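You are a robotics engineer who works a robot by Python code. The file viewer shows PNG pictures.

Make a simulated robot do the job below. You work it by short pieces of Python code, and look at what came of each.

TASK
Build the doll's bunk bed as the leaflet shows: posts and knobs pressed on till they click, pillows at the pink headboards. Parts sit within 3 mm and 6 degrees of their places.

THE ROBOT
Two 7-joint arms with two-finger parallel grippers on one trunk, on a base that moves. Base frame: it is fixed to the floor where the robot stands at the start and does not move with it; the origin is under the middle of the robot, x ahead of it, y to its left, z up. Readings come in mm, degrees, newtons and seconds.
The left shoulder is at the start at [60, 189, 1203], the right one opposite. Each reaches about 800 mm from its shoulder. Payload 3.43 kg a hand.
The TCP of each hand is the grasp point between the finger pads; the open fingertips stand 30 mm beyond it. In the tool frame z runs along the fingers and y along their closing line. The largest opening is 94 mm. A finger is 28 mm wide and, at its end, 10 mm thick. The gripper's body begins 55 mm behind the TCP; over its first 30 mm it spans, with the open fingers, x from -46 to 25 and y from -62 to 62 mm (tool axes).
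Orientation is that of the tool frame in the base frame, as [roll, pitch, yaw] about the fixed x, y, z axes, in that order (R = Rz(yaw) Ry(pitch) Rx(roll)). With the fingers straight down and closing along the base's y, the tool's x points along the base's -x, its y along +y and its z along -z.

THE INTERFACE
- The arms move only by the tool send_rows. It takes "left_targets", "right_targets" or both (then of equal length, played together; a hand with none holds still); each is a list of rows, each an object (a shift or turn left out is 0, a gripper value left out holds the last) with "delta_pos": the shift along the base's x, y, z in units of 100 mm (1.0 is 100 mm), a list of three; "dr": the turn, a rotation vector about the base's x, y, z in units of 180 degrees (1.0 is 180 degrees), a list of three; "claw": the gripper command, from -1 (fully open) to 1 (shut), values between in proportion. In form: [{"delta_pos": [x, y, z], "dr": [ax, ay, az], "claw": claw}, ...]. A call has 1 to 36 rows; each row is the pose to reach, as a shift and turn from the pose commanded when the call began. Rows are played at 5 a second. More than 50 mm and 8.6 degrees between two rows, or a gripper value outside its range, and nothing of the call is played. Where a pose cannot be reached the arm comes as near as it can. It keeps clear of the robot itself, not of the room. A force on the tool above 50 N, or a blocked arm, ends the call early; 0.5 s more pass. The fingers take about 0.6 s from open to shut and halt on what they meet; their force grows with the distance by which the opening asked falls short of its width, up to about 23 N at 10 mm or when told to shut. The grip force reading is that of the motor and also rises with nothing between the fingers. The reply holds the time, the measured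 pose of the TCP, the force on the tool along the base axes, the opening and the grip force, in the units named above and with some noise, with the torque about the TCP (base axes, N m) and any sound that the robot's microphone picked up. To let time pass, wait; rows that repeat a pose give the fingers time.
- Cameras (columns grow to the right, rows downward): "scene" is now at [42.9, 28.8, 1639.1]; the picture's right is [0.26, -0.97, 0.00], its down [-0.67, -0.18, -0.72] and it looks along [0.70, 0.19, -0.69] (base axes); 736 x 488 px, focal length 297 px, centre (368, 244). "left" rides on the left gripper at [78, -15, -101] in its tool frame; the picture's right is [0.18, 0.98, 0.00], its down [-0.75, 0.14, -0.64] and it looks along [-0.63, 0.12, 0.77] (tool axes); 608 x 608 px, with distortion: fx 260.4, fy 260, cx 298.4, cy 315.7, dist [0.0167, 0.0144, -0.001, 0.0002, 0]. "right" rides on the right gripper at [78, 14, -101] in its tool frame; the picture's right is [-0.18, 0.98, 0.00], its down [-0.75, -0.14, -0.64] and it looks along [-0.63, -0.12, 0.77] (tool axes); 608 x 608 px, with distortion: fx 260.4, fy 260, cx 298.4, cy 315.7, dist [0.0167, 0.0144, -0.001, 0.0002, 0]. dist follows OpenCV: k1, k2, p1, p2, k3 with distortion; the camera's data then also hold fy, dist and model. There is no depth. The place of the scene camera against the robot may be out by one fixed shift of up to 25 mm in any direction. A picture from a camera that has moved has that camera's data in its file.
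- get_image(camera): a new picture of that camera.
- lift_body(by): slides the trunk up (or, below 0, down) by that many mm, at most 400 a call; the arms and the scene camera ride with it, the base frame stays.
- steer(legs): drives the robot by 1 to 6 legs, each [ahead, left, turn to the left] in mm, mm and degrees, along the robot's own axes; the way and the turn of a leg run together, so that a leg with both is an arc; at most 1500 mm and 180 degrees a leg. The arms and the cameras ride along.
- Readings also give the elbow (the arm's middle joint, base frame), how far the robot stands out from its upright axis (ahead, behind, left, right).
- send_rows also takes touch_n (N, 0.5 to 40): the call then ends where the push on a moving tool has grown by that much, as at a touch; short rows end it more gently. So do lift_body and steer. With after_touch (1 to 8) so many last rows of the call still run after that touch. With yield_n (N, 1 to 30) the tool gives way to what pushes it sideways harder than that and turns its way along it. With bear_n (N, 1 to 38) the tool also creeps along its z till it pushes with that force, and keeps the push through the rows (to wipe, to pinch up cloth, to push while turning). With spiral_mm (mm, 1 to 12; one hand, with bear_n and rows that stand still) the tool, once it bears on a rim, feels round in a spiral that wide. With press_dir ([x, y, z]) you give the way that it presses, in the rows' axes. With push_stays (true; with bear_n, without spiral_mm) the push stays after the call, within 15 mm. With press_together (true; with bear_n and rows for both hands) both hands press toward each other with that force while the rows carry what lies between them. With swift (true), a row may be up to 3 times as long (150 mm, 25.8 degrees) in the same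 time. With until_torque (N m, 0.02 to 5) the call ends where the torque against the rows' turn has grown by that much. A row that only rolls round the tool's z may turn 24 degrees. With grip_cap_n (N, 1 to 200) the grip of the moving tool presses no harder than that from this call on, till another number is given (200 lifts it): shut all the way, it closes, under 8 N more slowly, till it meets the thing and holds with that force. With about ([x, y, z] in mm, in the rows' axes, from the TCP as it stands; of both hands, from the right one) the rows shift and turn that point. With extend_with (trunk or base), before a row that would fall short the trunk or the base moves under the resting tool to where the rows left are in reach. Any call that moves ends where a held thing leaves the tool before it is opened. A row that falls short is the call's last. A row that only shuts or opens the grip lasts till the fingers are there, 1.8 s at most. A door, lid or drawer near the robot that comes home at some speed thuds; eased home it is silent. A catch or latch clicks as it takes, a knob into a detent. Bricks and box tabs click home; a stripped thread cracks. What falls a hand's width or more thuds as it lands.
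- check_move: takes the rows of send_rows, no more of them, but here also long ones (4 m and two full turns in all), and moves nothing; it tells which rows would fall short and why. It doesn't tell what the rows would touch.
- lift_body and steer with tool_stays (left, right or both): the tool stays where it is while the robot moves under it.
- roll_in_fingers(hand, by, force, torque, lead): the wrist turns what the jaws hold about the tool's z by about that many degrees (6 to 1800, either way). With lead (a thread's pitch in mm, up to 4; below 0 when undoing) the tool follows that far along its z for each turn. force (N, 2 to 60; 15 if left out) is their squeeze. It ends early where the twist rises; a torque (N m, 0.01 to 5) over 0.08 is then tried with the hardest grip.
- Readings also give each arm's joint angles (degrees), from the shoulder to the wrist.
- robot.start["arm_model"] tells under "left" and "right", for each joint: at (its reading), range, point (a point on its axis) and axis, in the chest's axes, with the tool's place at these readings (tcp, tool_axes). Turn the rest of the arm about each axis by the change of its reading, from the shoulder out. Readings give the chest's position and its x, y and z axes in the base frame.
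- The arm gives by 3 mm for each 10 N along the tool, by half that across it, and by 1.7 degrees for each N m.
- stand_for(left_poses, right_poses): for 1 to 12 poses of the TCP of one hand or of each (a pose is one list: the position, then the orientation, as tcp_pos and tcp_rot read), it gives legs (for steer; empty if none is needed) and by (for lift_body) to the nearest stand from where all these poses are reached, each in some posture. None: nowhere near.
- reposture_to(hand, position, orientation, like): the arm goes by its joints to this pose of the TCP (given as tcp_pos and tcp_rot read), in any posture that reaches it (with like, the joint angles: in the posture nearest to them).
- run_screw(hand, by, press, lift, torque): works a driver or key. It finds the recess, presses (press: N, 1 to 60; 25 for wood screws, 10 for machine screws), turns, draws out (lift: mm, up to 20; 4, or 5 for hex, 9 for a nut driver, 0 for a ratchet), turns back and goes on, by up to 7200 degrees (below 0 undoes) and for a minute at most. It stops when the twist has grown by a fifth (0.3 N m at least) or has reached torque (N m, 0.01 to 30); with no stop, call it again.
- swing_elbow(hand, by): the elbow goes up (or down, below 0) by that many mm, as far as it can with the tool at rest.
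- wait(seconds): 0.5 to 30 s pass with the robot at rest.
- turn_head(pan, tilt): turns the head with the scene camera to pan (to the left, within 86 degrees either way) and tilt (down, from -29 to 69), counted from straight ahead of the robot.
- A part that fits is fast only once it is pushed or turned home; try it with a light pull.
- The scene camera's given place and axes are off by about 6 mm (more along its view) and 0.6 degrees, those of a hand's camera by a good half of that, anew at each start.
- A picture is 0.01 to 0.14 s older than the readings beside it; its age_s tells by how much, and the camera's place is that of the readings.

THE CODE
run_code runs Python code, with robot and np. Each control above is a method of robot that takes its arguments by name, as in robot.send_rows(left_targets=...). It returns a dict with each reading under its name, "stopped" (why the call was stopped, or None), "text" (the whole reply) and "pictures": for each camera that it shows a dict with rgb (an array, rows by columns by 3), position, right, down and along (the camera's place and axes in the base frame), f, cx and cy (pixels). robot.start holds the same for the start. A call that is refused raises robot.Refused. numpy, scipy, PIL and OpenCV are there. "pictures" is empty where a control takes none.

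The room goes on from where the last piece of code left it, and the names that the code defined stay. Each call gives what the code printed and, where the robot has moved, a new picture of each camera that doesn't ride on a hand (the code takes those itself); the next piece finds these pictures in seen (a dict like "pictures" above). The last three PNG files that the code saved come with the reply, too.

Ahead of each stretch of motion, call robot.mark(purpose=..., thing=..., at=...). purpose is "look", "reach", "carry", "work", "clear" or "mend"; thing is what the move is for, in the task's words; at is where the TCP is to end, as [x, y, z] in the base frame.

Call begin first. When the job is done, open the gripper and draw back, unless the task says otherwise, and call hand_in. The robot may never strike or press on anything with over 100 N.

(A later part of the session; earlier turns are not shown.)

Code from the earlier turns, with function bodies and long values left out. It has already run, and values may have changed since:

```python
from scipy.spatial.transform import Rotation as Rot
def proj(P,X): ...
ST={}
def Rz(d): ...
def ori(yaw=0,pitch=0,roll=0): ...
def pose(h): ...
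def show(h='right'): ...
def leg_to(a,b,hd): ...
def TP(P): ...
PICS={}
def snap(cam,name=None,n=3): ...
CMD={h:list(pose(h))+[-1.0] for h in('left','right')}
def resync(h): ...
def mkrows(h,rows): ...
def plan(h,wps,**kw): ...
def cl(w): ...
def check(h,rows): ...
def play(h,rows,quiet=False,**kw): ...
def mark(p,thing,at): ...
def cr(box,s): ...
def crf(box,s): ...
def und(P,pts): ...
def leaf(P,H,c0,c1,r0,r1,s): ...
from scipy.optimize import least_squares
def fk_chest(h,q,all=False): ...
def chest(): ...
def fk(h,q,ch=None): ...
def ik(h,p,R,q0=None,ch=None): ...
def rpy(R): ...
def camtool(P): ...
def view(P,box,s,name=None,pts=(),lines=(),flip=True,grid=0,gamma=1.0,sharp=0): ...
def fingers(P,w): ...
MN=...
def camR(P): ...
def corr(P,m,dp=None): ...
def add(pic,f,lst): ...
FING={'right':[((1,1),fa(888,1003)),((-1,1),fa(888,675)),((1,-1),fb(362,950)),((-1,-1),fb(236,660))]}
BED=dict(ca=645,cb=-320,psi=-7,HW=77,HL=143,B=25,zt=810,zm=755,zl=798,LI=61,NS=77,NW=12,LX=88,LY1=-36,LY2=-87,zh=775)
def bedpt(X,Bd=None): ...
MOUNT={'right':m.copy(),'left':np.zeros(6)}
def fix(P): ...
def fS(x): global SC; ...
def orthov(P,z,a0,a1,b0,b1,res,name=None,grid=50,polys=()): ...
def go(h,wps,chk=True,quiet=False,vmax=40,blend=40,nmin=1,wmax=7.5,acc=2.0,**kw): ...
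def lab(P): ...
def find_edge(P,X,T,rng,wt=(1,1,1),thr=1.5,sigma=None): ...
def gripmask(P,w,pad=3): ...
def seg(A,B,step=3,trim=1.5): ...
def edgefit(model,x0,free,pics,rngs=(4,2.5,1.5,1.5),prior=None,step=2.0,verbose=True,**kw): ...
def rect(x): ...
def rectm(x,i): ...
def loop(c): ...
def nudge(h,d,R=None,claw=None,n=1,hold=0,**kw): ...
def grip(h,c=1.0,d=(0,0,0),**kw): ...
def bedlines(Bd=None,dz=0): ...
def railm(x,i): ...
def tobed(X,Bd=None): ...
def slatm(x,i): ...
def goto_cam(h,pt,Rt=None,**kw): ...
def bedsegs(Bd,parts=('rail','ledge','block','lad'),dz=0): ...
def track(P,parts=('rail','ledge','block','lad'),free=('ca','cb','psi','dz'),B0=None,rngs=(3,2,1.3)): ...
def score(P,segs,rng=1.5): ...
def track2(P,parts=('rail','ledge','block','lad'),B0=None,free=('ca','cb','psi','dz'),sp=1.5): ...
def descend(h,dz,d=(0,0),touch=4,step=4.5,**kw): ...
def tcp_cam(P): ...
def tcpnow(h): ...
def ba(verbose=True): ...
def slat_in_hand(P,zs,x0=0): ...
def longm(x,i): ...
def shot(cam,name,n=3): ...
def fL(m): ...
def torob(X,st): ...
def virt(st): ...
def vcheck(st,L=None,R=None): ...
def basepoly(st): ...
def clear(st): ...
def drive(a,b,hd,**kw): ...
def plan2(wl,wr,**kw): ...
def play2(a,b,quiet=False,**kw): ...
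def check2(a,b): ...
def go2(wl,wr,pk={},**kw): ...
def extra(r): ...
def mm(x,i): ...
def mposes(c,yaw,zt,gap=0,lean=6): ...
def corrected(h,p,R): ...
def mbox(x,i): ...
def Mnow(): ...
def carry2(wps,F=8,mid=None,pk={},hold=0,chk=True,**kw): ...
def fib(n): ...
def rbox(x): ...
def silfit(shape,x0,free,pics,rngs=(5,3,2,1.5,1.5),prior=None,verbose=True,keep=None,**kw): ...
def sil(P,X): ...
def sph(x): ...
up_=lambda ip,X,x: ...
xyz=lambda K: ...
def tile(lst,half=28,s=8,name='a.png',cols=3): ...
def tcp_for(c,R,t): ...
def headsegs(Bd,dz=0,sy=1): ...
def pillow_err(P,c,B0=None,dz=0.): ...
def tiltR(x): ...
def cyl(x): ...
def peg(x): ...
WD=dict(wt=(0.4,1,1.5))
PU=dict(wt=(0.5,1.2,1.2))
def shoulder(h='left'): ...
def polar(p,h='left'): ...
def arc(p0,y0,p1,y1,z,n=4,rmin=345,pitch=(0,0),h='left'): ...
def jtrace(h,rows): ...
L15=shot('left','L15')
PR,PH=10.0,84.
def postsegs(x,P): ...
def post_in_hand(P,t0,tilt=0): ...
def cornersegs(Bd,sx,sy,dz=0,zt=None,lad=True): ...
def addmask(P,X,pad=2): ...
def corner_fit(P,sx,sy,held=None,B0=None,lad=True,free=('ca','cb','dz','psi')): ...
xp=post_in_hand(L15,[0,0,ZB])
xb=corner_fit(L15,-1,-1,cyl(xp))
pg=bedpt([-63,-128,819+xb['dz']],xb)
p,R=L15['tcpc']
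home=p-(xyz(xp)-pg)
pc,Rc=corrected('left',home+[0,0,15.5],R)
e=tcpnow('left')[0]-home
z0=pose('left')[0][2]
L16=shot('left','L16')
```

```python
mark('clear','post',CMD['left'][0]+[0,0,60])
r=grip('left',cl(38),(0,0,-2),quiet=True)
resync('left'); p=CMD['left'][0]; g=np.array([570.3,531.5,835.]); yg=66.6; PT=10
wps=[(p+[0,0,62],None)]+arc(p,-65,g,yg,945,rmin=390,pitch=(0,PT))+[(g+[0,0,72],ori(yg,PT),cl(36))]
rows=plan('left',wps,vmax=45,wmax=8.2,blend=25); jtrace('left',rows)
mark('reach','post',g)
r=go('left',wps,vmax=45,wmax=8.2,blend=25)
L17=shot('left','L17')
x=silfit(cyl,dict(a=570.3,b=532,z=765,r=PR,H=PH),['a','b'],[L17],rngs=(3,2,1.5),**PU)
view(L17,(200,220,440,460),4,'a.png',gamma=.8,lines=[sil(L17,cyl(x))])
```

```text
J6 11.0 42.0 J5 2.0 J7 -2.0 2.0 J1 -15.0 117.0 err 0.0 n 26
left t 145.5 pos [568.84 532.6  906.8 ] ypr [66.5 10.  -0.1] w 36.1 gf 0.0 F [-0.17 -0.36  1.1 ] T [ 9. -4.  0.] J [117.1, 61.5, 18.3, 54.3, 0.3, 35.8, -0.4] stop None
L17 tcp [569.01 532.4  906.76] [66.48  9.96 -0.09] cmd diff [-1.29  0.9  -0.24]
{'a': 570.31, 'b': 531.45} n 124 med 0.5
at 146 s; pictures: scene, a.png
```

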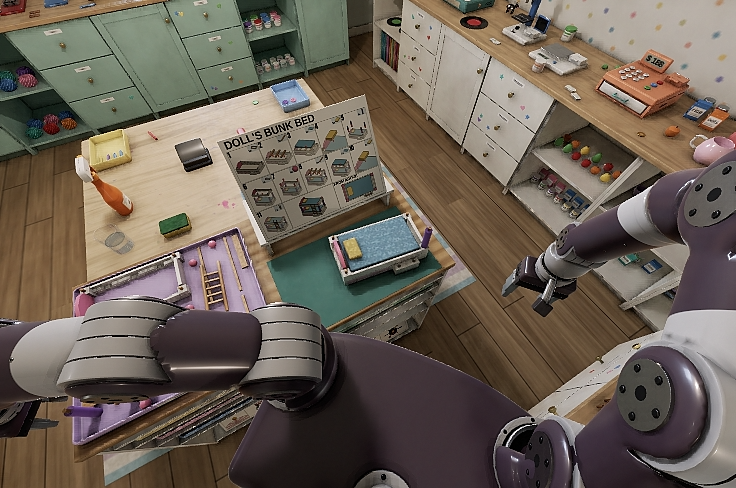

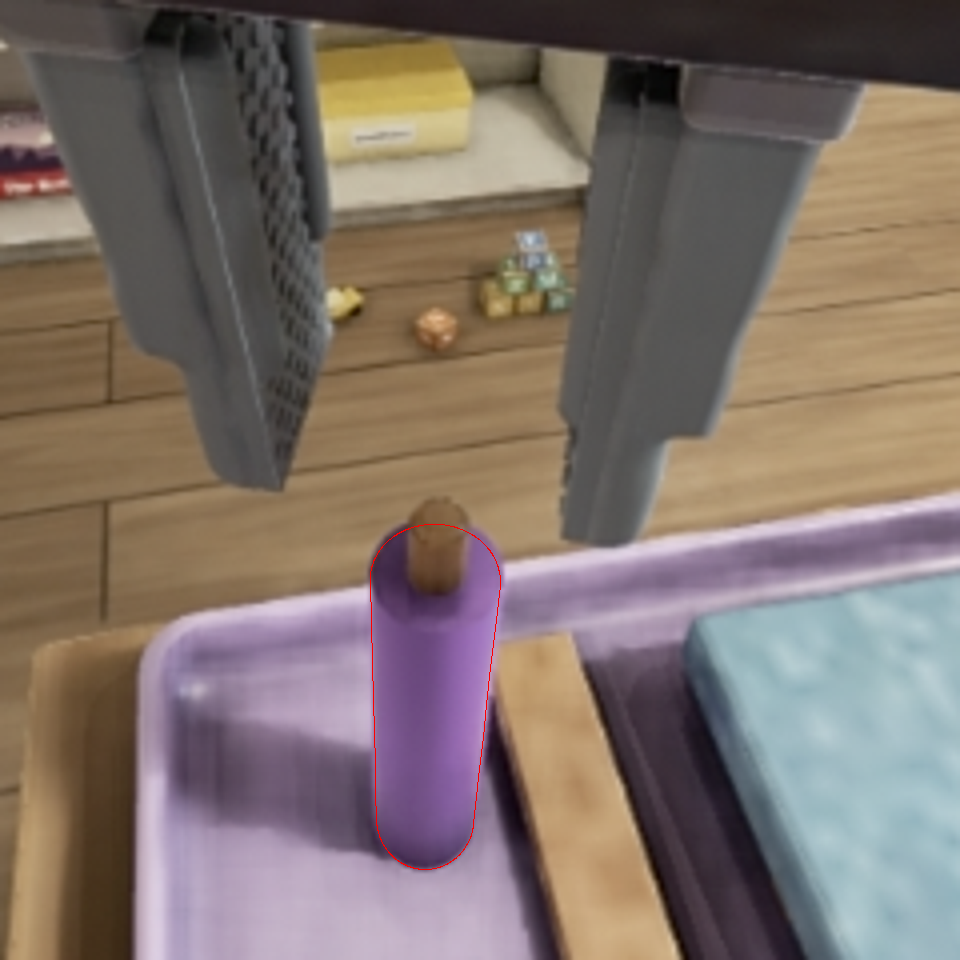

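```python
def pick_post(x,yg,PT):
    g=np.array([x['a'],x['b'],835.])
    pc,Rc=corrected('left',g,ori(yg,PT))
    r=go('left',[(pc,Rc,cl(34))],vmax=25,quiet=True); e=tcpnow('left')[0]-g; print(e)
    r=grip('left',1.0,-e*[1,1,0] if np.abs(e[:2]).max()>1.0 else (0,0,0))
    p,R=tcpnow('left'); return R.T@(xyz(x)-p)
def carry_post(t0,sx,sy,yg,PT,rmin,zc=955):
    resync('left'); p=CMD['left'][0]; pg=bedpt([sx*63,sy*128,820.5]); yp=polar(pg)[1]; Rp=ori(yp,PT); tg=pg+[0,0,13+10]-Rp@t0
    wps=[(p+[0,0,zc-p[2]-3],None)]+arc(p,yg,tg,yp,zc,rmin=rmin,pitch=(PT,PT))+[(np.r_[tg[:2],zc-4],Rp),(tg,None)]
    rows=plan('left',wps,vmax=45,wmax=8.2,blend=25); jtrace('left',rows)
    mark('carry','post',tg-[0,0,23]); return go('left',wps,vmax=45,wmax=8.2,blend=25)
def aim_post(name,t0,sx,sy,lad=True):
    P=shot('left',name); xp=post_in_hand(P,t0); xb=corner_fit(P,sx,sy,cyl(xp),lad=lad)
    pg=bedpt([sx*63,sy*128,819+xb['dz']],xb); print('foot - peg',xyz(xp)-pg)
    view(P,(240,230,400,440),6,'a.png',gamma=.7,lines=[list(s) for s in postsegs(xp,P)+cornersegs(xb,sx,sy,xb['dz'])]+[sil(P,peg(dict(a=pg[0],b=pg[1],z=pg[2],r=4.5,H=13,c=1.3)))])
    p,R=P['tcpc']; return p-(xyz(xp)-pg),R,P,xp,xb
t0=pick_post(x,yg,PT); print(t0)
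r=carry_post(t0,1,-1,yg,PT,390)
home,R,P,xp,xb=aim_post('L18',t0,1,-1)
```

```text
[ 1.17  0.14 -1.58]
left t 147.6 pos [568.77 531.31 833.5 ] ypr [66.5 10.1 -0.1] w 19.7 gf 23.2 F [-0.54  0.04 -0.7 ] T [-17. -36.  20.] J [117.1, 73.5, 17.2, 46.6, 0.4, 32.6, -0.5] stop None
[10.89 -0.51 67.44]
J6 8.0 40.0 J5 1.0 J7 -2.0 3.0 J1 -4.0 117.0 err 0.0 n 28
left t 154.2 pos [ 682.88 -438.3   913.1 ] ypr [-54.   10.1   0.1] w 19.7 gf 23.0 F [ 0.95 -0.57 -0.2 ] T [  9. -27.  10.] J [-3.5, 62.7, 17.2, 51.7, -0.2, 38.2, -0.1] stop None
L18 tcp [ 682.49 -437.31  912.99] [-54.08  10.07   0.12] cmd diff [4.48 0.15 1.19]
{'a': 683.42, 'b': -437.91, 'z': 844.61, 'tb': 0.24, 'r': 10.34} n 98 med 0.18
post in tool [10.95  0.26 67.51]
bed 95 {'ca': 636.46, 'cb': -304.31, 'dz': -3.28, 'psi': -7.87}
foot - peg [ 2.07  1.82 28.89]
at 154 s; pictures: scene, a.png
```

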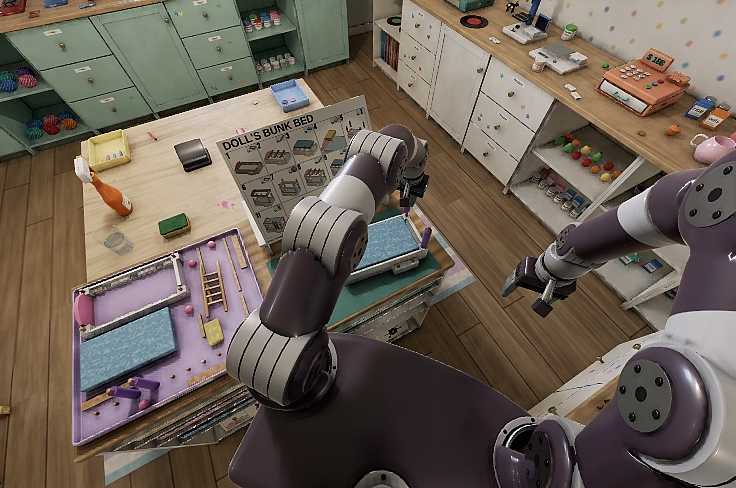

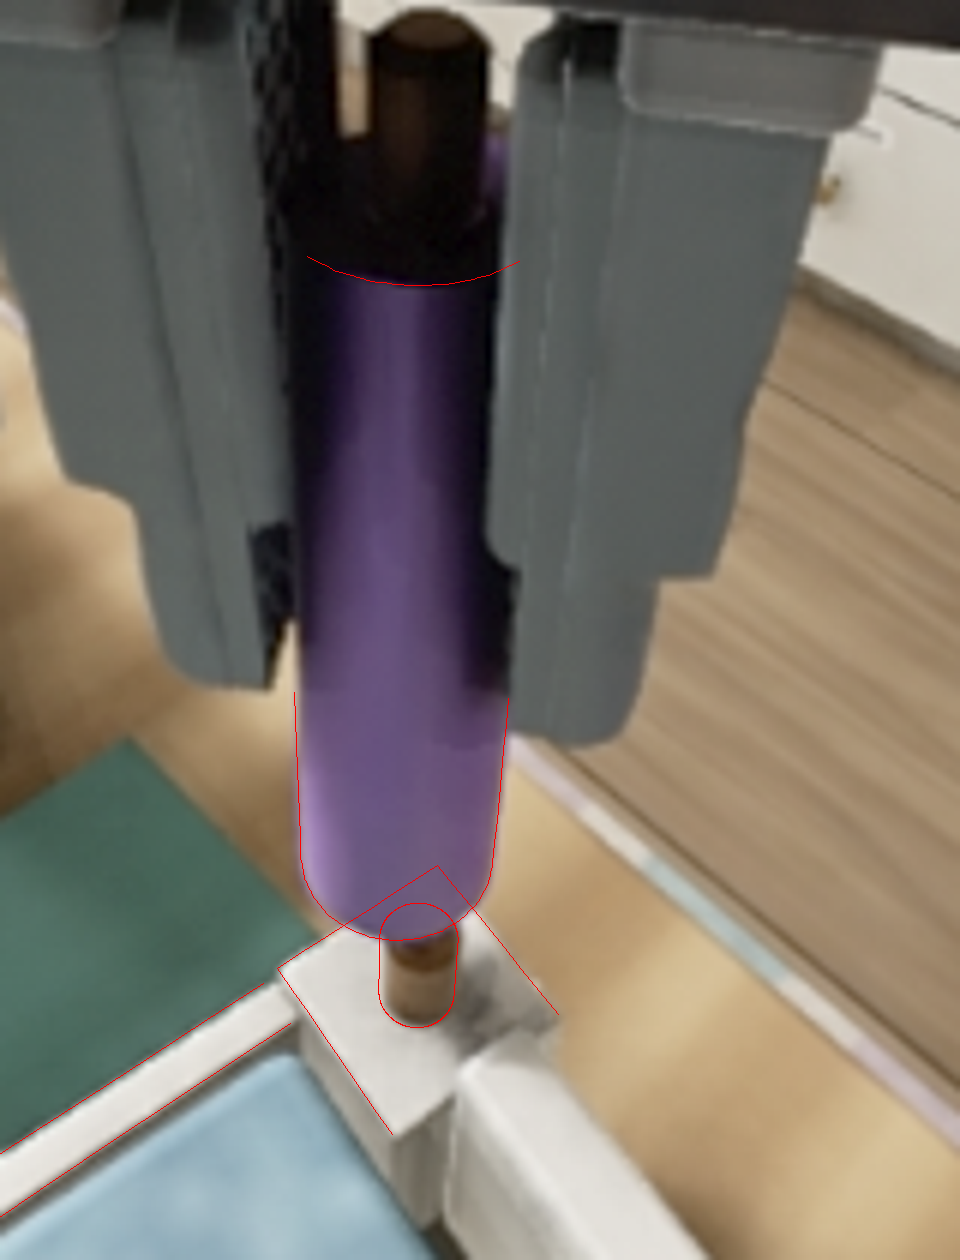

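```python
xb=corner_fit(P,1,-1,cyl(xp),B0=dict(BED,dz=1.5,psi=-8.3),lad=False,free=('ca','cb')) if False else None
def corner_fit(P,sx,sy,held=None,B0=None,lad=True,free=('ca','cb'),own=True):
    Q=addmask(P,held) if held is not None else P; best=None; B0=B0 or dict(BED,dz=1.5,psi=-8.3)
    def segs(x):
        S=cornersegs(x,sx,sy,x['dz'],lad=lad); return S[:6]+S[12:] if own else S
    for da,db in[(0,0),(1.5,1.5),(-1.5,1.5),(1.5,-1.5),(-1.5,-1.5)]:
        b=dict(B0); b['ca']+=da; b['cb']+=db
        x=edgefit(lambda x,i:segs(x),b,list(free),[Q],rngs=(2.5,1.5,1.2),step=1.2,prior={k:v for k,v in dict(dz=.5,psi=.2).items() if k in free},verbose=False)
        sc=score(Q,segs(x))
        if best is None or sc>best[0]: best=(sc,x)
    x=best[1]; print('bed',round(best[0]),{k:round(x[k],2) for k in free}); return x
xb=corner_fit(P,1,-1,cyl(xp),lad=False); pg=bedpt([63,-128,819+xb['dz']],xb); print('foot - peg',xyz(xp)-pg)
pf=silfit(peg,dict(a=pg[0],b=pg[1],z=pg[2],r=4.5,H=13,c=1.3),['a','b'],[addmask(P,cyl(xp),1)],rngs=(2,1.5),**WD); print('foot - pegfit',xyz(xp)-xyz(pf))
view(P,(60,300,608,608),2.6,'b.png',gamma=.7,lines=[list(s) for s in cornersegs(xb,1,-1,xb['dz'])])
view(P,(260,360,360,440),11,'a.png',gamma=.7,lines=[list(s) for s in postsegs(xp,P)+cornersegs(xb,1,-1,xb['dz'])]+[sil(P,peg(dict(a=pg[0],b=pg[1],z=pg[2],r=4.5,H=13,c=1.3)))])
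```

```text
bed 76 {'ca': 634.8, 'cb': -302.17}
foot - peg [ 4.75  0.02 24.11]
{'a': 679.69, 'b': -438.41} n 25 med 0.29
foot - pegfit [ 3.73  0.5  24.11]
at 154 s; pictures: b.png, a.png
```

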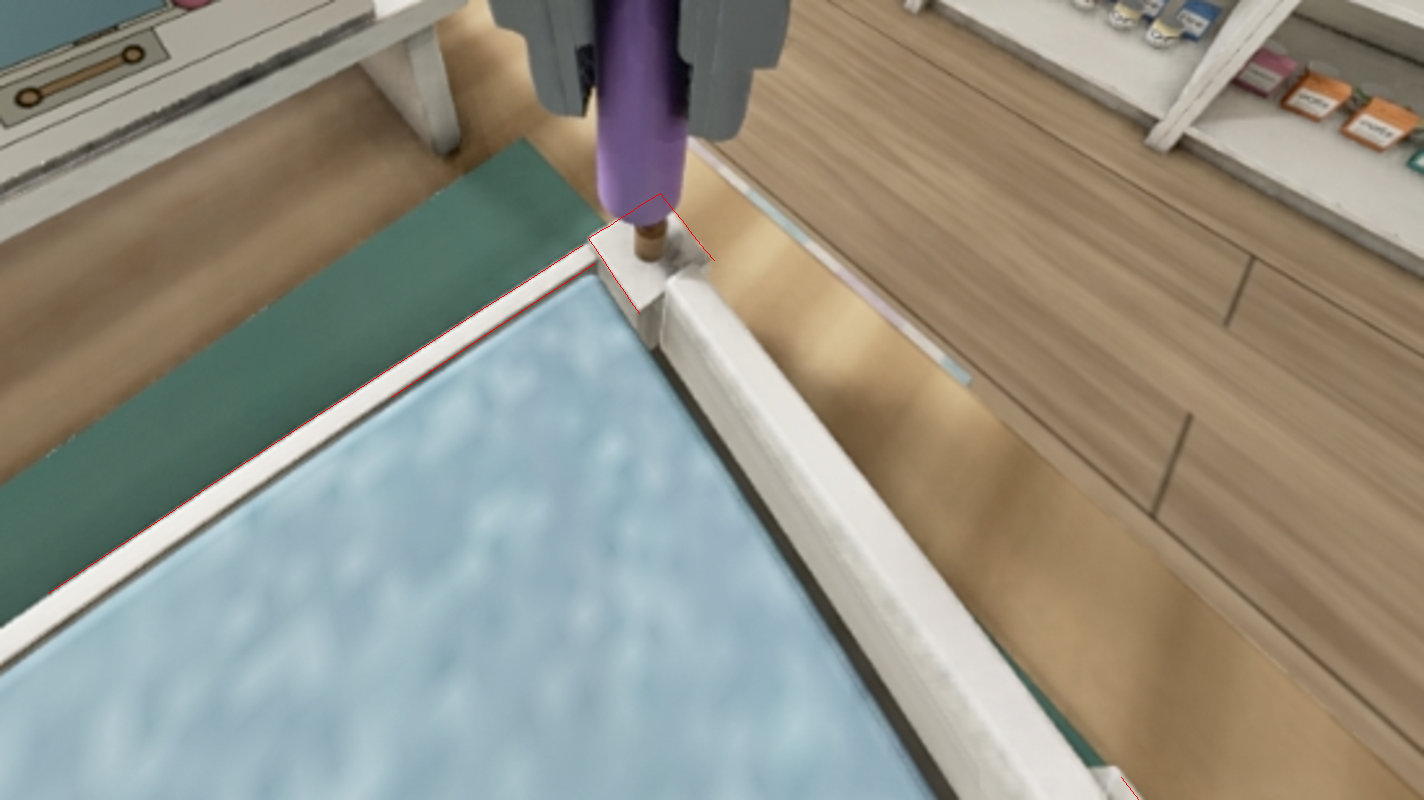

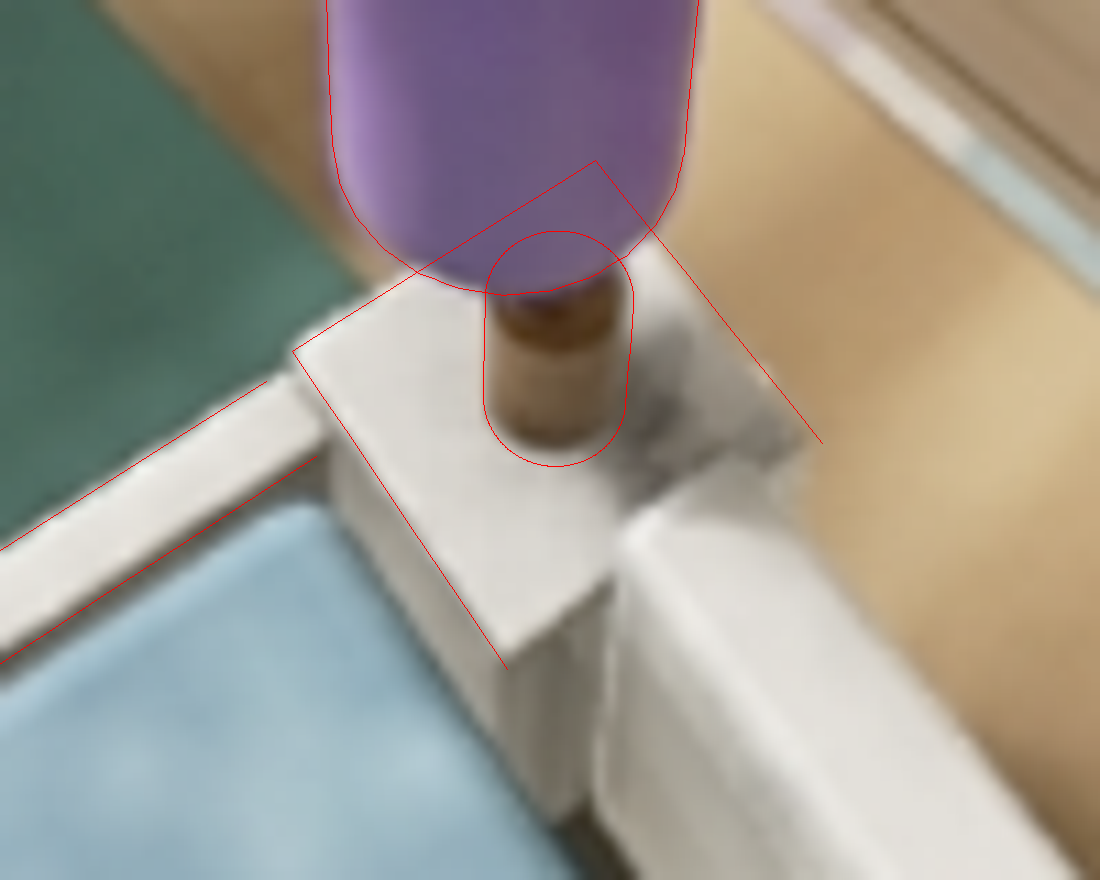

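```python
def S3(lst,x): return [(bedpt(np.array(a,float)+[0,0,x['dz']],x),bedpt(np.array(b,float)+[0,0,x['dz']],x)) for a,b in lst]
zt,zr,zl=BED['zt'],BED['zr'],BED['zl']
def blk(sx,sy,edges):
    c=[(sx*x,sy*y,zt) for x,y in[(51,116),(75,116),(75,140),(51,140)]]; out=[]
    for k,t0,t1 in edges:
        A,B=np.array(c[k]),np.array(c[(k+1)%4]); out.append((A+t0*(B-A),A+t1*(B-A)))
    return out
def rl(sx,y0,y1,inner=True):
    ys=np.linspace(y0,y1,max(int(abs(y1-y0)/35),1)+1); return [((sx*X,ys[k],zr),(sx*X,ys[k+1],zr)) for X in((75,69) if inner else (75,)) for k in range(len(ys)-1)]
def holes():
    out=[]
    for y in(BED['LY1'],BED['LY2']):
        t=np.linspace(0,2*np.pi,13); c=[(-BED['LX']+5.5*np.cos(a),y+5.5*np.sin(a),BED['zh']) for a in t]; out+=[(c[k],c[k+1]) for k in range(12)]
    return out
full=[(0,0,1),(1,0,1),(2,0,1),(3,0,.25),(3,.75,1)]
hd=blk(1,1,full)+blk(-1,1,full)+rl(1,70,114)+rl(-1,60,114)
notch=[((X,y,zl),(X+7,y,zl)) for X in(60,) for y in(-11.1,11.1,63.9,86.1)]
CAL={'L5':rl(1,-5,114)+notch,'L6':rl(1,25,110),'L10':hd,'L11':hd,'L12':hd,
     'L15':blk(1,-1,[(0,0,1),(2,.3,1)])+blk(-1,-1,[(0,0,1),(1,0,1),(2,0,.4)])+rl(1,-114,-30)+rl(-1,-114,-10)+holes(),
     'L16':blk(1,-1,[(0,0,1),(2,.3,1)])+blk(-1,-1,[(0,0,1),(1,0,1),(2,0,.3)])+rl(1,-114,-40)+rl(-1,-114,-10)+holes(),
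     'L18':blk(1,-1,[(0,0,1),(1,0,.4),(2,.45,1),(3,.7,1)])+rl(1,-114,0)+blk(-1,-1,[(3,0,.25),(2,.7,1)])}
def calib_left(CAL,m0,B0,sig=(.5,.05),fw=1):
    names=list(CAL); x=np.r_[m0,B0['ca'],B0['cb'],B0['psi'],B0['dz'],np.zeros(6*len(names))]
    def un(x): return x[:6],dict(BED,ca=x[6],cb=x[7],psi=x[8],dz=x[9]),x[10:].reshape(-1,6)
    smp={}
    for n in names:
        Xs=[];Ts=[]
        for A,B in CAL[n]:
            A=np.array(A,float);B=np.array(B,float); k=int(np.clip(np.linalg.norm(B-A)/2.5,1,8)); t=(np.arange(k)+1)/(k+1); Xs.append(A+t[:,None]*(B-A)); Ts.append(np.tile((B-A)/np.linalg.norm(B-A),(k,1)))
        smp[n]=(np.vstack(Xs),np.vstack(Ts))
    W=lambda X,b:X@Rz(b['psi']).T+[b['ca'],b['cb'],b['dz']]
    for n in names: lab(PICS[n])
    for rng in(4,3,2,1.5,1.2):
        m,b,dp=un(x); ob=[find_edge(corr(PICS[n],m,d),W(smp[n][0],b),smp[n][1]@Rz(b['psi']).T,rng) for n,d in zip(names,dp)]
        def f(x):
            m,b,dp=un(x); r=[((proj(corr(PICS[n],m,d),W(smp[n][0],b))-q)*nn).sum(1)[ok]/0.8 for n,d,(q,nn,ok) in zip(names,dp,ob)]
            q=corr(PICS['L1'],m); p,R=q['tcpc']; r+=[(proj(q,p+R@np.array([sx*13.55,sy*47.7,30]))-uv)/0.7*fw for (sx,sy),uv in FING['left']]
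            return np.concatenate(r+[m[:3]/4,m[3:]/.35,(dp/np.repeat(sig,3)).ravel()])
        s=least_squares(f,x,loss='soft_l1',f_scale=1); x=s.x
    m,b,dp=un(x); print('mount',m,{k:round(b[k],2) for k in('ca','cb','psi','dz')},'med',np.median(np.abs(s.fun))*.8)
    for n,d in zip(names,dp): print(n,d)
    return m,b,dp
ts=np.array([camtool(P)[0] for k,P in PICS.items() if P.get('cam')=='left' and 'tcp' in P]); print(ts.mean(0),ts.std(0),MN['left'][0])
old=MN['left']; MN['left']=(ts.mean(0),Rot.from_matrix([camtool(P)[1] for k,P in PICS.items() if P.get('cam')=='left' and 'tcp' in P]).mean().as_matrix())
m0=MOUNT['left'].copy(); m0[:3]+=old[0]-MN['left'][0]; m0[3:]=np.degrees(Rot.from_matrix(Rot.from_rotvec(np.radians(m0[3:])).as_matrix()@old[1]@MN['left'][1].T).as_rotvec()); MOUNT['left']=m0; print(m0)
mL,bL,dp=calib_left(CAL,m0,dict(BED,dz=1.))
```

```text
[  77.16  -14.22 -101.15] [0.99 1.17 0.86] [  76.14  -14.59 -101.33]
[ 0.19 -0.92  5.95 -0.44  0.22  0.2 ]
mount [ 1.49  0.07  6.12 -0.03 -0.34  0.2 ] {'ca': np.float64(633.92), 'cb': np.float64(-303.42), 'psi': np.float64(-8.14), 'dz': np.float64(0.87)} med 0.30868472253999335
L5 [ 0.24 -0.43  0.01 -0.01 -0.   -0.  ]
L6 [ 0.57 -0.05  0.01 -0.   -0.   -0.02]
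L10 [-0.07  0.05 -0.01 -0.01  0.01  0.01]
L11 [ 0.17  0.23  0.46 -0.    0.    0.02]
L12 [-0.64 -0.    0.05 -0.    0.01  0.03]
L15 [ 0.13 -0.27 -0.71 -0.01  0.    0.  ]
L16 [ 0.05  0.22 -0.2   0.   -0.01  0.  ]
L18 [-1.45  0.16  0.21  0.02  0.   -0.05]
at 154 s; pictures: none, as the robot has not moved
```

```python
MOUNT['left']=mL.copy(); BL=dict(BED,ca=float(bL['ca']),cb=float(bL['cb']),psi=float(bL['psi']),dz=0.9)
def cornersegs(Bd,sx,sy,dz=0,lad=True):
    own=blk(sx,sy,[(0,0,1),(1,0,1),(2,0,1),(3,0,.2),(3,.8,1)])+rl(sx,sy*114,sy*10)
    return S3(own+(holes() if lad else []),dict(Bd,dz=dz))
def corner_fit(P,sx,sy,held=None,B0=None,lad=True,free=('ca','cb')):
    Q=addmask(P,held) if held is not None else P; best=None; B0=B0 or BL
    segs=lambda x:cornersegs(x,sx,sy,x['dz'],lad=lad)
    for da,db in[(0,0),(1.5,1.5),(-1.5,1.5),(1.5,-1.5),(-1.5,-1.5)]:
        b=dict(B0); b['ca']+=da; b['cb']+=db
        x=edgefit(lambda x,i:segs(x),b,list(free),[Q],rngs=(2.5,1.5,1.2),step=1.2,verbose=False)
        sc=score(Q,segs(x))
        if best is None or sc>best[0]: best=(sc,x)
    x=best[1]; print('bed',round(best[0]),{k:round(x[k],2) for k in free}); return x
def aim_post(name,t0,sx,sy,lad=True,P=None):
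    P=P or shot('left',name); xp=post_in_hand(P,t0); xb=corner_fit(P,sx,sy,cyl(xp),lad=lad)
    pg=bedpt([sx*63,sy*128,819+xb['dz']],xb); print('foot - peg',xyz(xp)-pg)
    u,v=607-proj(P,pg)
    view(P,(int(u)-60,int(v)-90,int(u)+60,int(v)+40),9,'a.png',gamma=.7,lines=[list(s) for s in postsegs(xp,P)+cornersegs(xb,sx,sy,xb['dz'])]+[sil(P,peg(dict(a=pg[0],b=pg[1],z=pg[2],r=4.4,H=13,c=1.3)))])
    p,R=P['tcpc']; return p-(xyz(xp)-pg),R,P,xp,xb
P=gripmask(fix(PICS['L18']),19.7); p,R=P['tcpc']; t0=t0+R.T@[0,0,-1.8]
home,R,P,xp,xb=aim_post('L18',t0,1,-1,lad=False,P=P)
```

```text
{'a': 684.49, 'b': -439.32, 'z': 842.98, 'tb': 0.67, 'r': 10.49} n 99 med 0.08
post in tool [ 9.8   0.38 69.48]
bed 98 {'ca': 635.33, 'cb': -303.56}
foot - peg [ 4.93 -0.12 23.08]
at 154 s; pictures: a.png
```

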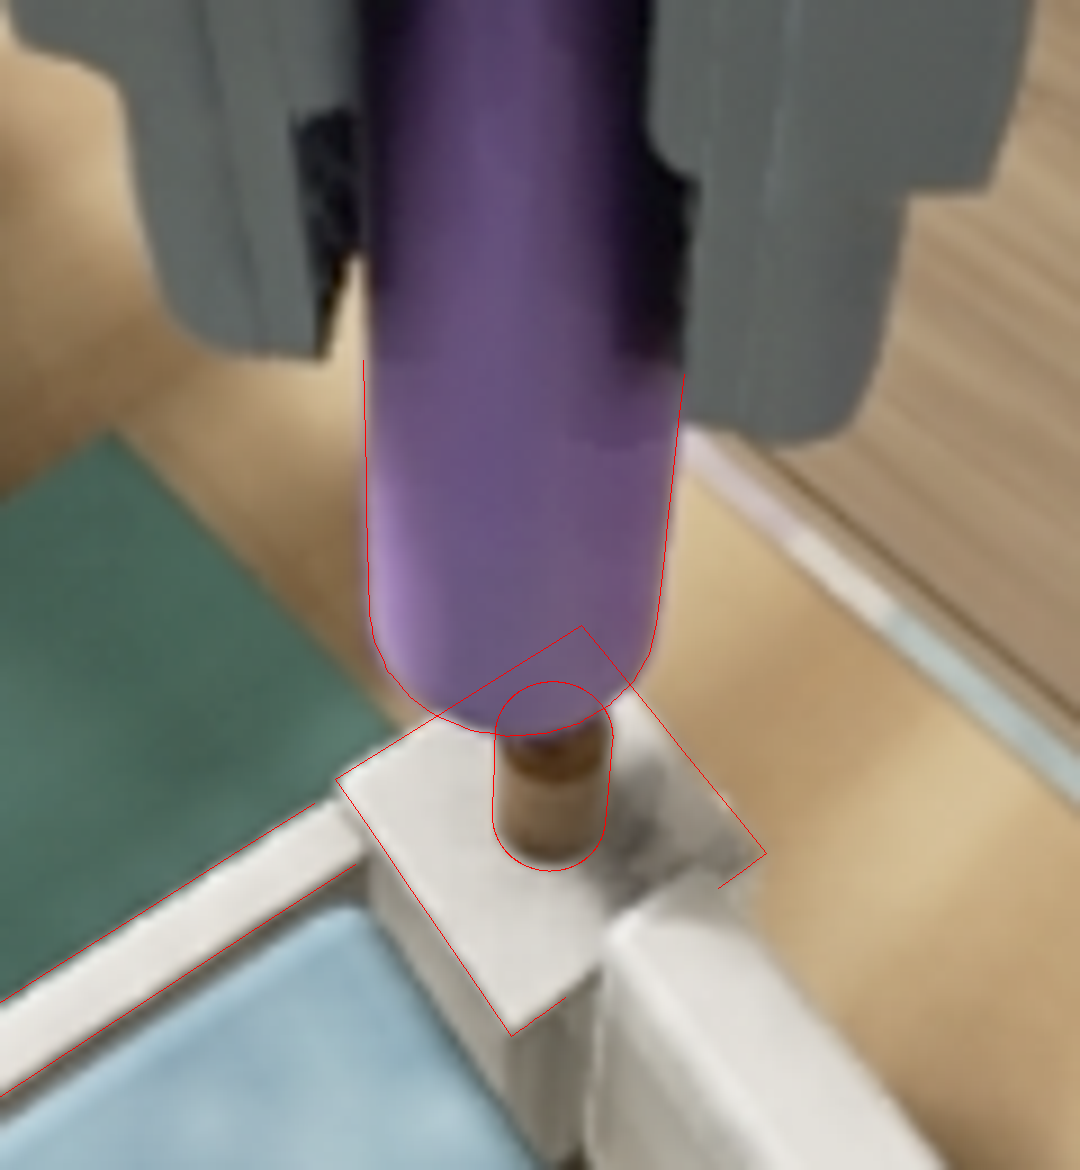

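```python
def insert(home,R,thing='post',above=15.5,touch=6,over=1.5):
    pc,Rc=corrected('left',home+[0,0,above],R)
    r=go('left',[(pc,Rc)],vmax=5,acc=1,quiet=True); e=tcpnow('left')[0]-home; print('above',e)
    if np.hypot(*e[:2])>1.2:
        r=nudge('left',[-e[0]*.75,-e[1]*.75,min(0,above-0.7-e[2])],quiet=True); e=tcpnow('left')[0]-home; print('above',e)
    mark('work',thing,home)
    r=descend('left',e[2]+over,-e[:2]*0.7,touch=touch,step=2.5); e=tcpnow('left')[0]-home; print('down',e); return r,e
home=home+[0.25,-0.2,0]
r,e=insert(home,R)
```

```text
above [-2.03 -0.13 15.95]
above [-1.15  0.22 14.48]
left t 156.7 pos [ 676.74 -437.45  903.4 ] ypr [-54.   10.1   0.1] w 19.7 gf 22.9 F [-0.51  1.02  0.2 ] T [-18. -14. -20.] J [-4.1, 63.4, 17.8, 51.8, -0.3, 36.9, 0.6] stop stopped in row 4 (left hand): the force on the tool changed by as much as was asked; the commanded pose now lies on the row's line, as far along as the tool got
  >> stopped in row 4 (left hand): the force on the tool changed by as much as was asked; the commanded pose now lies on the row's line, as far along as the tool got
down [-0.94  0.42 12.95]
at 157 s; pictures: scene
```

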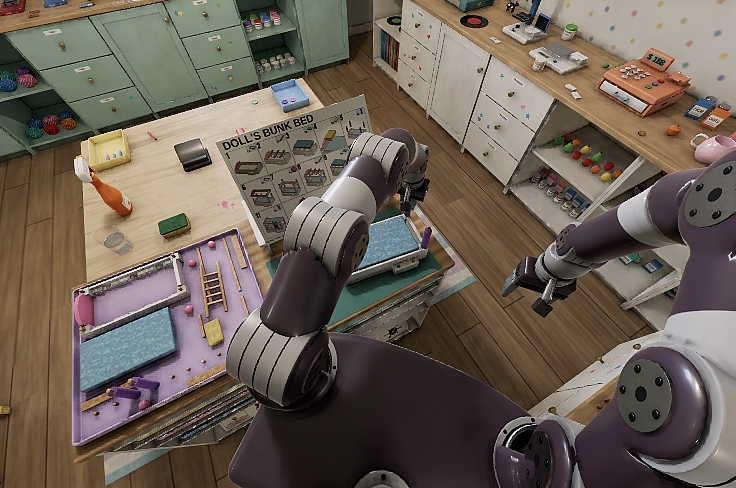

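```python
h2,R2_,P,xp,xb=aim_post('L19',t0,1,-1,lad=False); print(h2-home)
```

```text
L19 tcp [ 676.97 -437.27  902.97] [-54.07  10.03   0.14] cmd diff [ 0.23  0.18 -0.43]
{'a': 678.79, 'b': -438.92, 'z': 832.89, 'tb': 0.66, 'r': 10.47} n 99 med 0.16
post in tool [ 9.84  0.33 69.43]
bed 95 {'ca': 635.14, 'cb': -303.39}
foot - peg [-0.58  0.11 12.99]
[-0.35  0.31 -0.04]
at 157 s; pictures: a.png
```

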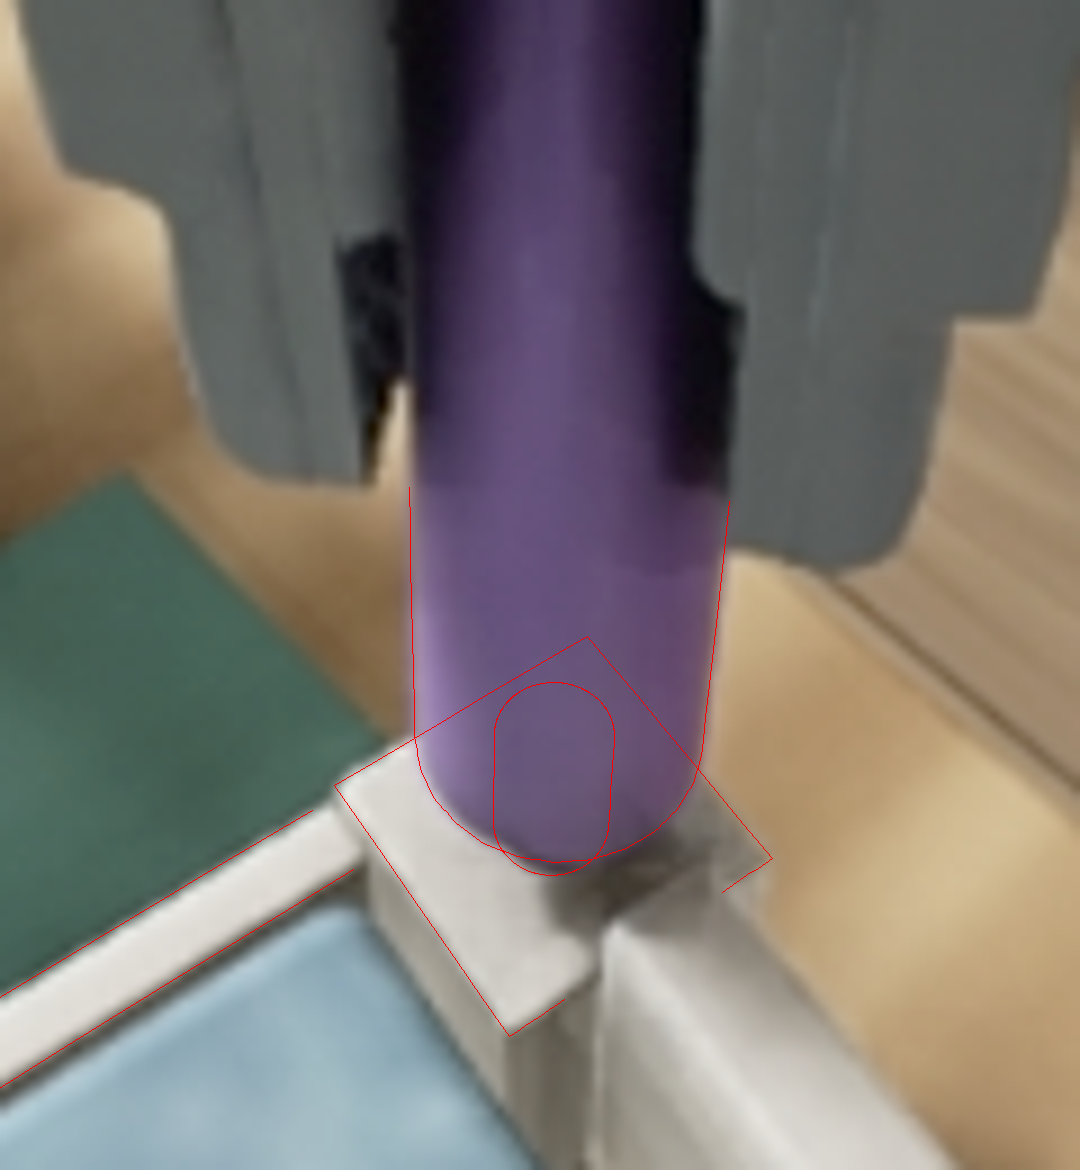

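```python
home=h2; r=descend('left',15,(0.9,-0.3),touch=11,step=2.5); e=tcpnow('left')[0]-home; print('down',e)
```

```text
left t 158.3 pos [ 678.5  -438.41  889.1 ] ypr [-54.1   9.9   0. ] w 19.7 gf 23.0 F [ 1.3  -0.29  3.3 ] T [130. 270.  30.] J [-4.0, 66.0, 17.2, 50.0, -0.1, 36.8, 0.4] stop None
  >> heard: snap
down [ 0.93 -1.1  -0.66]
at 158 s; pictures: scene
```

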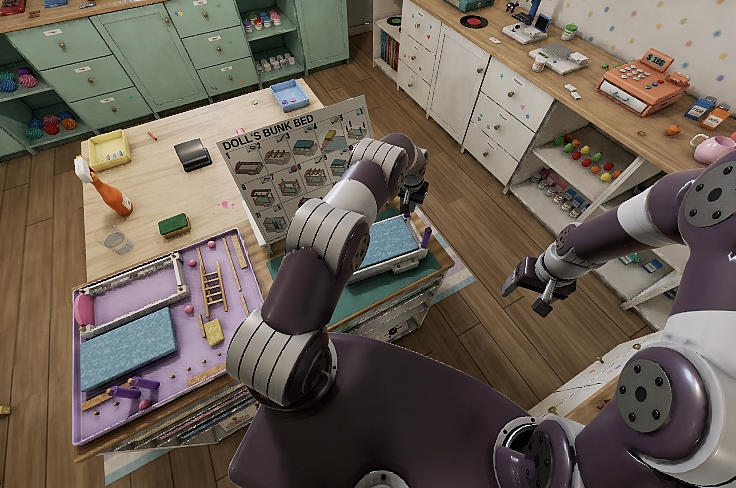

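```python
import inspect
show('left')
print(CMD)
```

```text
left t 158.3 pos [ 678.5  -438.41  889.1 ] ypr [-54.1   9.9   0. ] w 19.7 gf 23.0 F [ 1.3  -0.29  3.3 ] T [130. 270.  30.] J [-4.0, 66.0, 17.2, 50.0, -0.1, 36.8, 0.4] stop None
{'left': [array([ 677.64, -437.75,  888.4 ]), array([[-0.58,  0.81,  0.1 ],
       [ 0.8 ,  0.59, -0.14],
       [-0.18,  0.  , -0.98]]), 1.0], 'right': [array([ 270., -470.,  990.]), array([[-0.64,  0.77,  0.  ],
       [ 0.77,  0.64, -0.  ],
       [-0.  ,  0.  , -1.  ]]), -0.40425531914894464]}
at 158 s; pictures: none, as the robot has not moved
```

```python
p=pose('left')[0]
mark('work','post',p-[0,0,1])
r=nudge('left',[0,0,-3.5],n=2,hold=1); print(r['text'][-200:])
r=nudge('left',[0,0,6.5],n=2,hold=1); print(r['text'][-200:])
```

```text
left t 159.0 pos [ 678.46 -438.5   889.  ] ypr [-54.    9.9   0.1] w 19.7 gf 23.5 F [1.61 2.89 9.9 ] T [122. 185.  30.] J [-4.0, 66.6, 16.9, 49.3, -0.2, 37.2, 0.5] stop None
]
stands out: [660.0, 246.0, 259.0, 255.0]
chest position: [172.0, 21.8, 1203.7]
chest axes: [[0.9086, -0.4177, -0.0008], [0.4177, 0.9086, 0.0001], [0.0007, -0.0004, 1.0]]
head pan, tilt: [22.0, 57.9]
left t 159.7 pos [ 678.46 -438.5   889.1 ] ypr [-54.    9.9   0.1] w 19.7 gf 23.0 F [ 1.18  1.76 -2.2 ] T [  7. 130.  20.] J [-4.0, 65.9, 17.3, 50.0, -0.2, 36.7, 0.5] stop None

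stands out: [660.0, 245.0, 259.0, 255.0]
chest position: [173.6, 22.9, 1203.8]
chest axes: [[0.9085, -0.4178, -0.0024], [0.4178, 0.9085, -0.0002], [0.0022, -0.0009, 1.0]]
head pan, tilt: [22.0, 57.9]
at 160 s; pictures: scene
```

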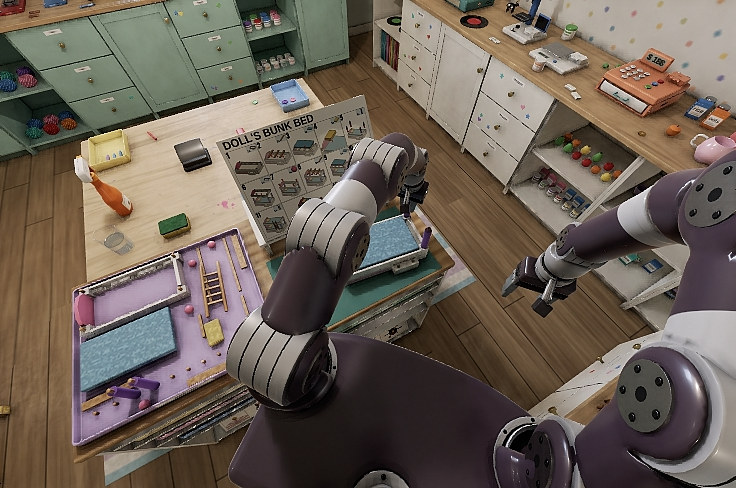

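```python
p=CMD['left'][0].copy(); R=CMD['left'][1]
h3=np.array([567.9,442.9,907.]); y3=polar(h3)[1]; print(polar(h3))
up=p+[0,0,-2]+(-R[:,2])*66
wps=[(up,None)]+arc(up,-54,h3,y3,958,n=6,rmin=360,pitch=(10,0))+[(np.r_[h3[:2],940],ori(y3)),(h3,None)]
rows=plan('left',wps,vmax=45,wmax=8.2,blend=25); jtrace('left',rows)
for w in wps: print(w[0])
```

```text
(np.float64(476.9918891483235), np.float64(62.577598145704386))
J6 12.0 38.0 J5 1.0 J7 -1.0 1.0 J1 -4.0 113.0 err 0.0 n 24
[ 670.75 -428.45  954.38]
[ 653.6  -283.23  958.  ]
[ 664.13 -153.12  958.  ]
[707.85   3.21 958.  ]
[667.16 186.47 958.  ]
[585.04 297.67 958.  ]
[567.9 442.9 940. ]
[567.9 442.9 907. ]
at 160 s; pictures: none, as the robot has not moved
```

```python
mark('clear','post',up)
r=grip('left',cl(38),(0,0,-2),quiet=True)
mark('reach','post',[567.9,442.9,835])
wps=[(up,None),(np.array([668,-250,958.]),ori(-38,8)),(np.array([712,-20,958.]),ori(-6,5)),(np.array([660,230,958.]),ori(34,2)),(np.array([575,425,948.]),ori(y3)),(h3,None)]
rows=plan('left',wps,vmax=45,wmax=8.2,blend=30); jtrace('left',rows)
r=go('left',wps,vmax=45,wmax=8.2,blend=30)
P=shot('left','post3h')
x3=silfit(cyl,dict(a=567.9,b=442.9,z=765,r=PR,H=PH),['a','b'],[P],**PU)
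x4=silfit(cyl,dict(a=567,b=397.9,z=765,r=PR,H=PH),['a','b'],[P],**PU)
view(P,(104,104,504,504),2.4,'a.png',lines=[sil(P,cyl(x3)),sil(P,cyl(x4))])
```

```text
J6 16.0 37.0 J5 1.0 J7 -2.0 3.0 J1 -4.0 113.0 err 0.0 n 24
left t 166.3 pos [570.44 441.61 905.7 ] ypr [62.5 -0.   0.2] w 37.6 gf 0.1 F [0.66 0.68 0.7 ] T [18. -9. 10.] J [112.5, 50.7, 25.5, 67.1, -0.1, 36.6, 0.3] stop None
post3h tcp [570.87 441.56 905.37] [62.4  -0.06  0.13] cmd diff [ 2.97 -1.34 -1.63]
{'a': 568.98, 'b': 442.41} n 109 med 0.53
{'a': 568.06, 'b': 397.87} n 111 med 0.61
at 166 s; pictures: scene, a.png
```

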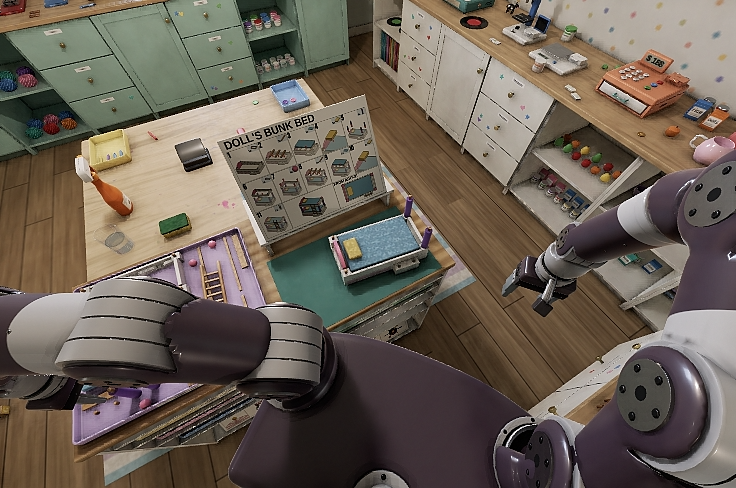

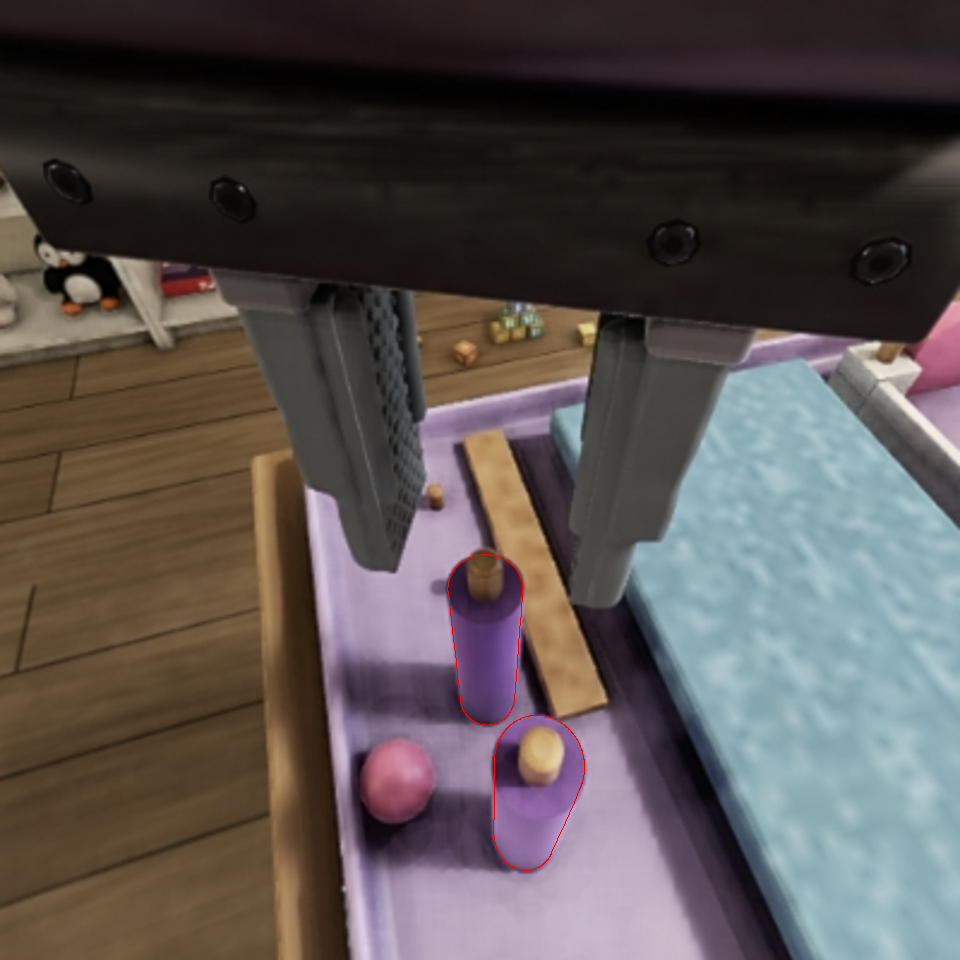

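```python
mark('reach','post',[x3['a'],x3['b'],835])
t0=pick_post(x3,y3,0); t0=t0+pose('left')[1].T@np.array([0,0,-1.8]); print(t0)
print(bedpt([63,128,820.5]),polar(bedpt([63,128,820.5])))
if 18<ST['left_gripper_width']<22:
    r=carry_post(t0,1,1,y3,0,370)
    home,R,P,xp,xb=aim_post('post3a',t0,1,1,lad=False); print(home)
```

```text
[-1.77  1.37 -0.48]
left t 168.3 pos [567.07 442.23 834.3 ] ypr [62.5 -0.   0.2] w 19.8 gf 22.9 F [-0.4   0.08  0.  ] T [ 27. -13.  10.] J [112.8, 61.9, 25.7, 60.1, -0.2, 32.2, 0.1] stop None
[-1.05 -1.38 71.1 ]
[ 714.48 -185.15  820.5 ] (np.float64(422.05122653667576), np.float64(-29.40867561238492))
J6 23.0 38.0 J5 0.0 J7 -1.0 1.0 J1 21.0 113.0 err 0.0 n 20
left t 172.9 pos [ 715.83 -182.59  917.3 ] ypr [-29.2  -0.1  -0.2] w 19.8 gf 23.2 F [-0.04 -0.31  0.6 ] T [-14.  18.   0.] J [21.6, 38.7, 32.6, 80.6, 0.5, 28.2, -0.9] stop None
post3a tcp [ 715.66 -182.51  917.25] [-29.21  -0.1   -0.23] cmd diff [1.42 0.92 2.66]
{'a': 716.94, 'b': -183.31, 'z': 846.24, 'tb': 0.89, 'r': 10.53} n 91 med 0.1
post in tool [-1.64  0.21 71.01]
bed 98 {'ca': 634.71, 'cb': -303.78}
foot - peg [ 1.74  2.68 26.34]
[ 713.92 -185.19  890.91]
at 173 s; pictures: scene, a.png
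```

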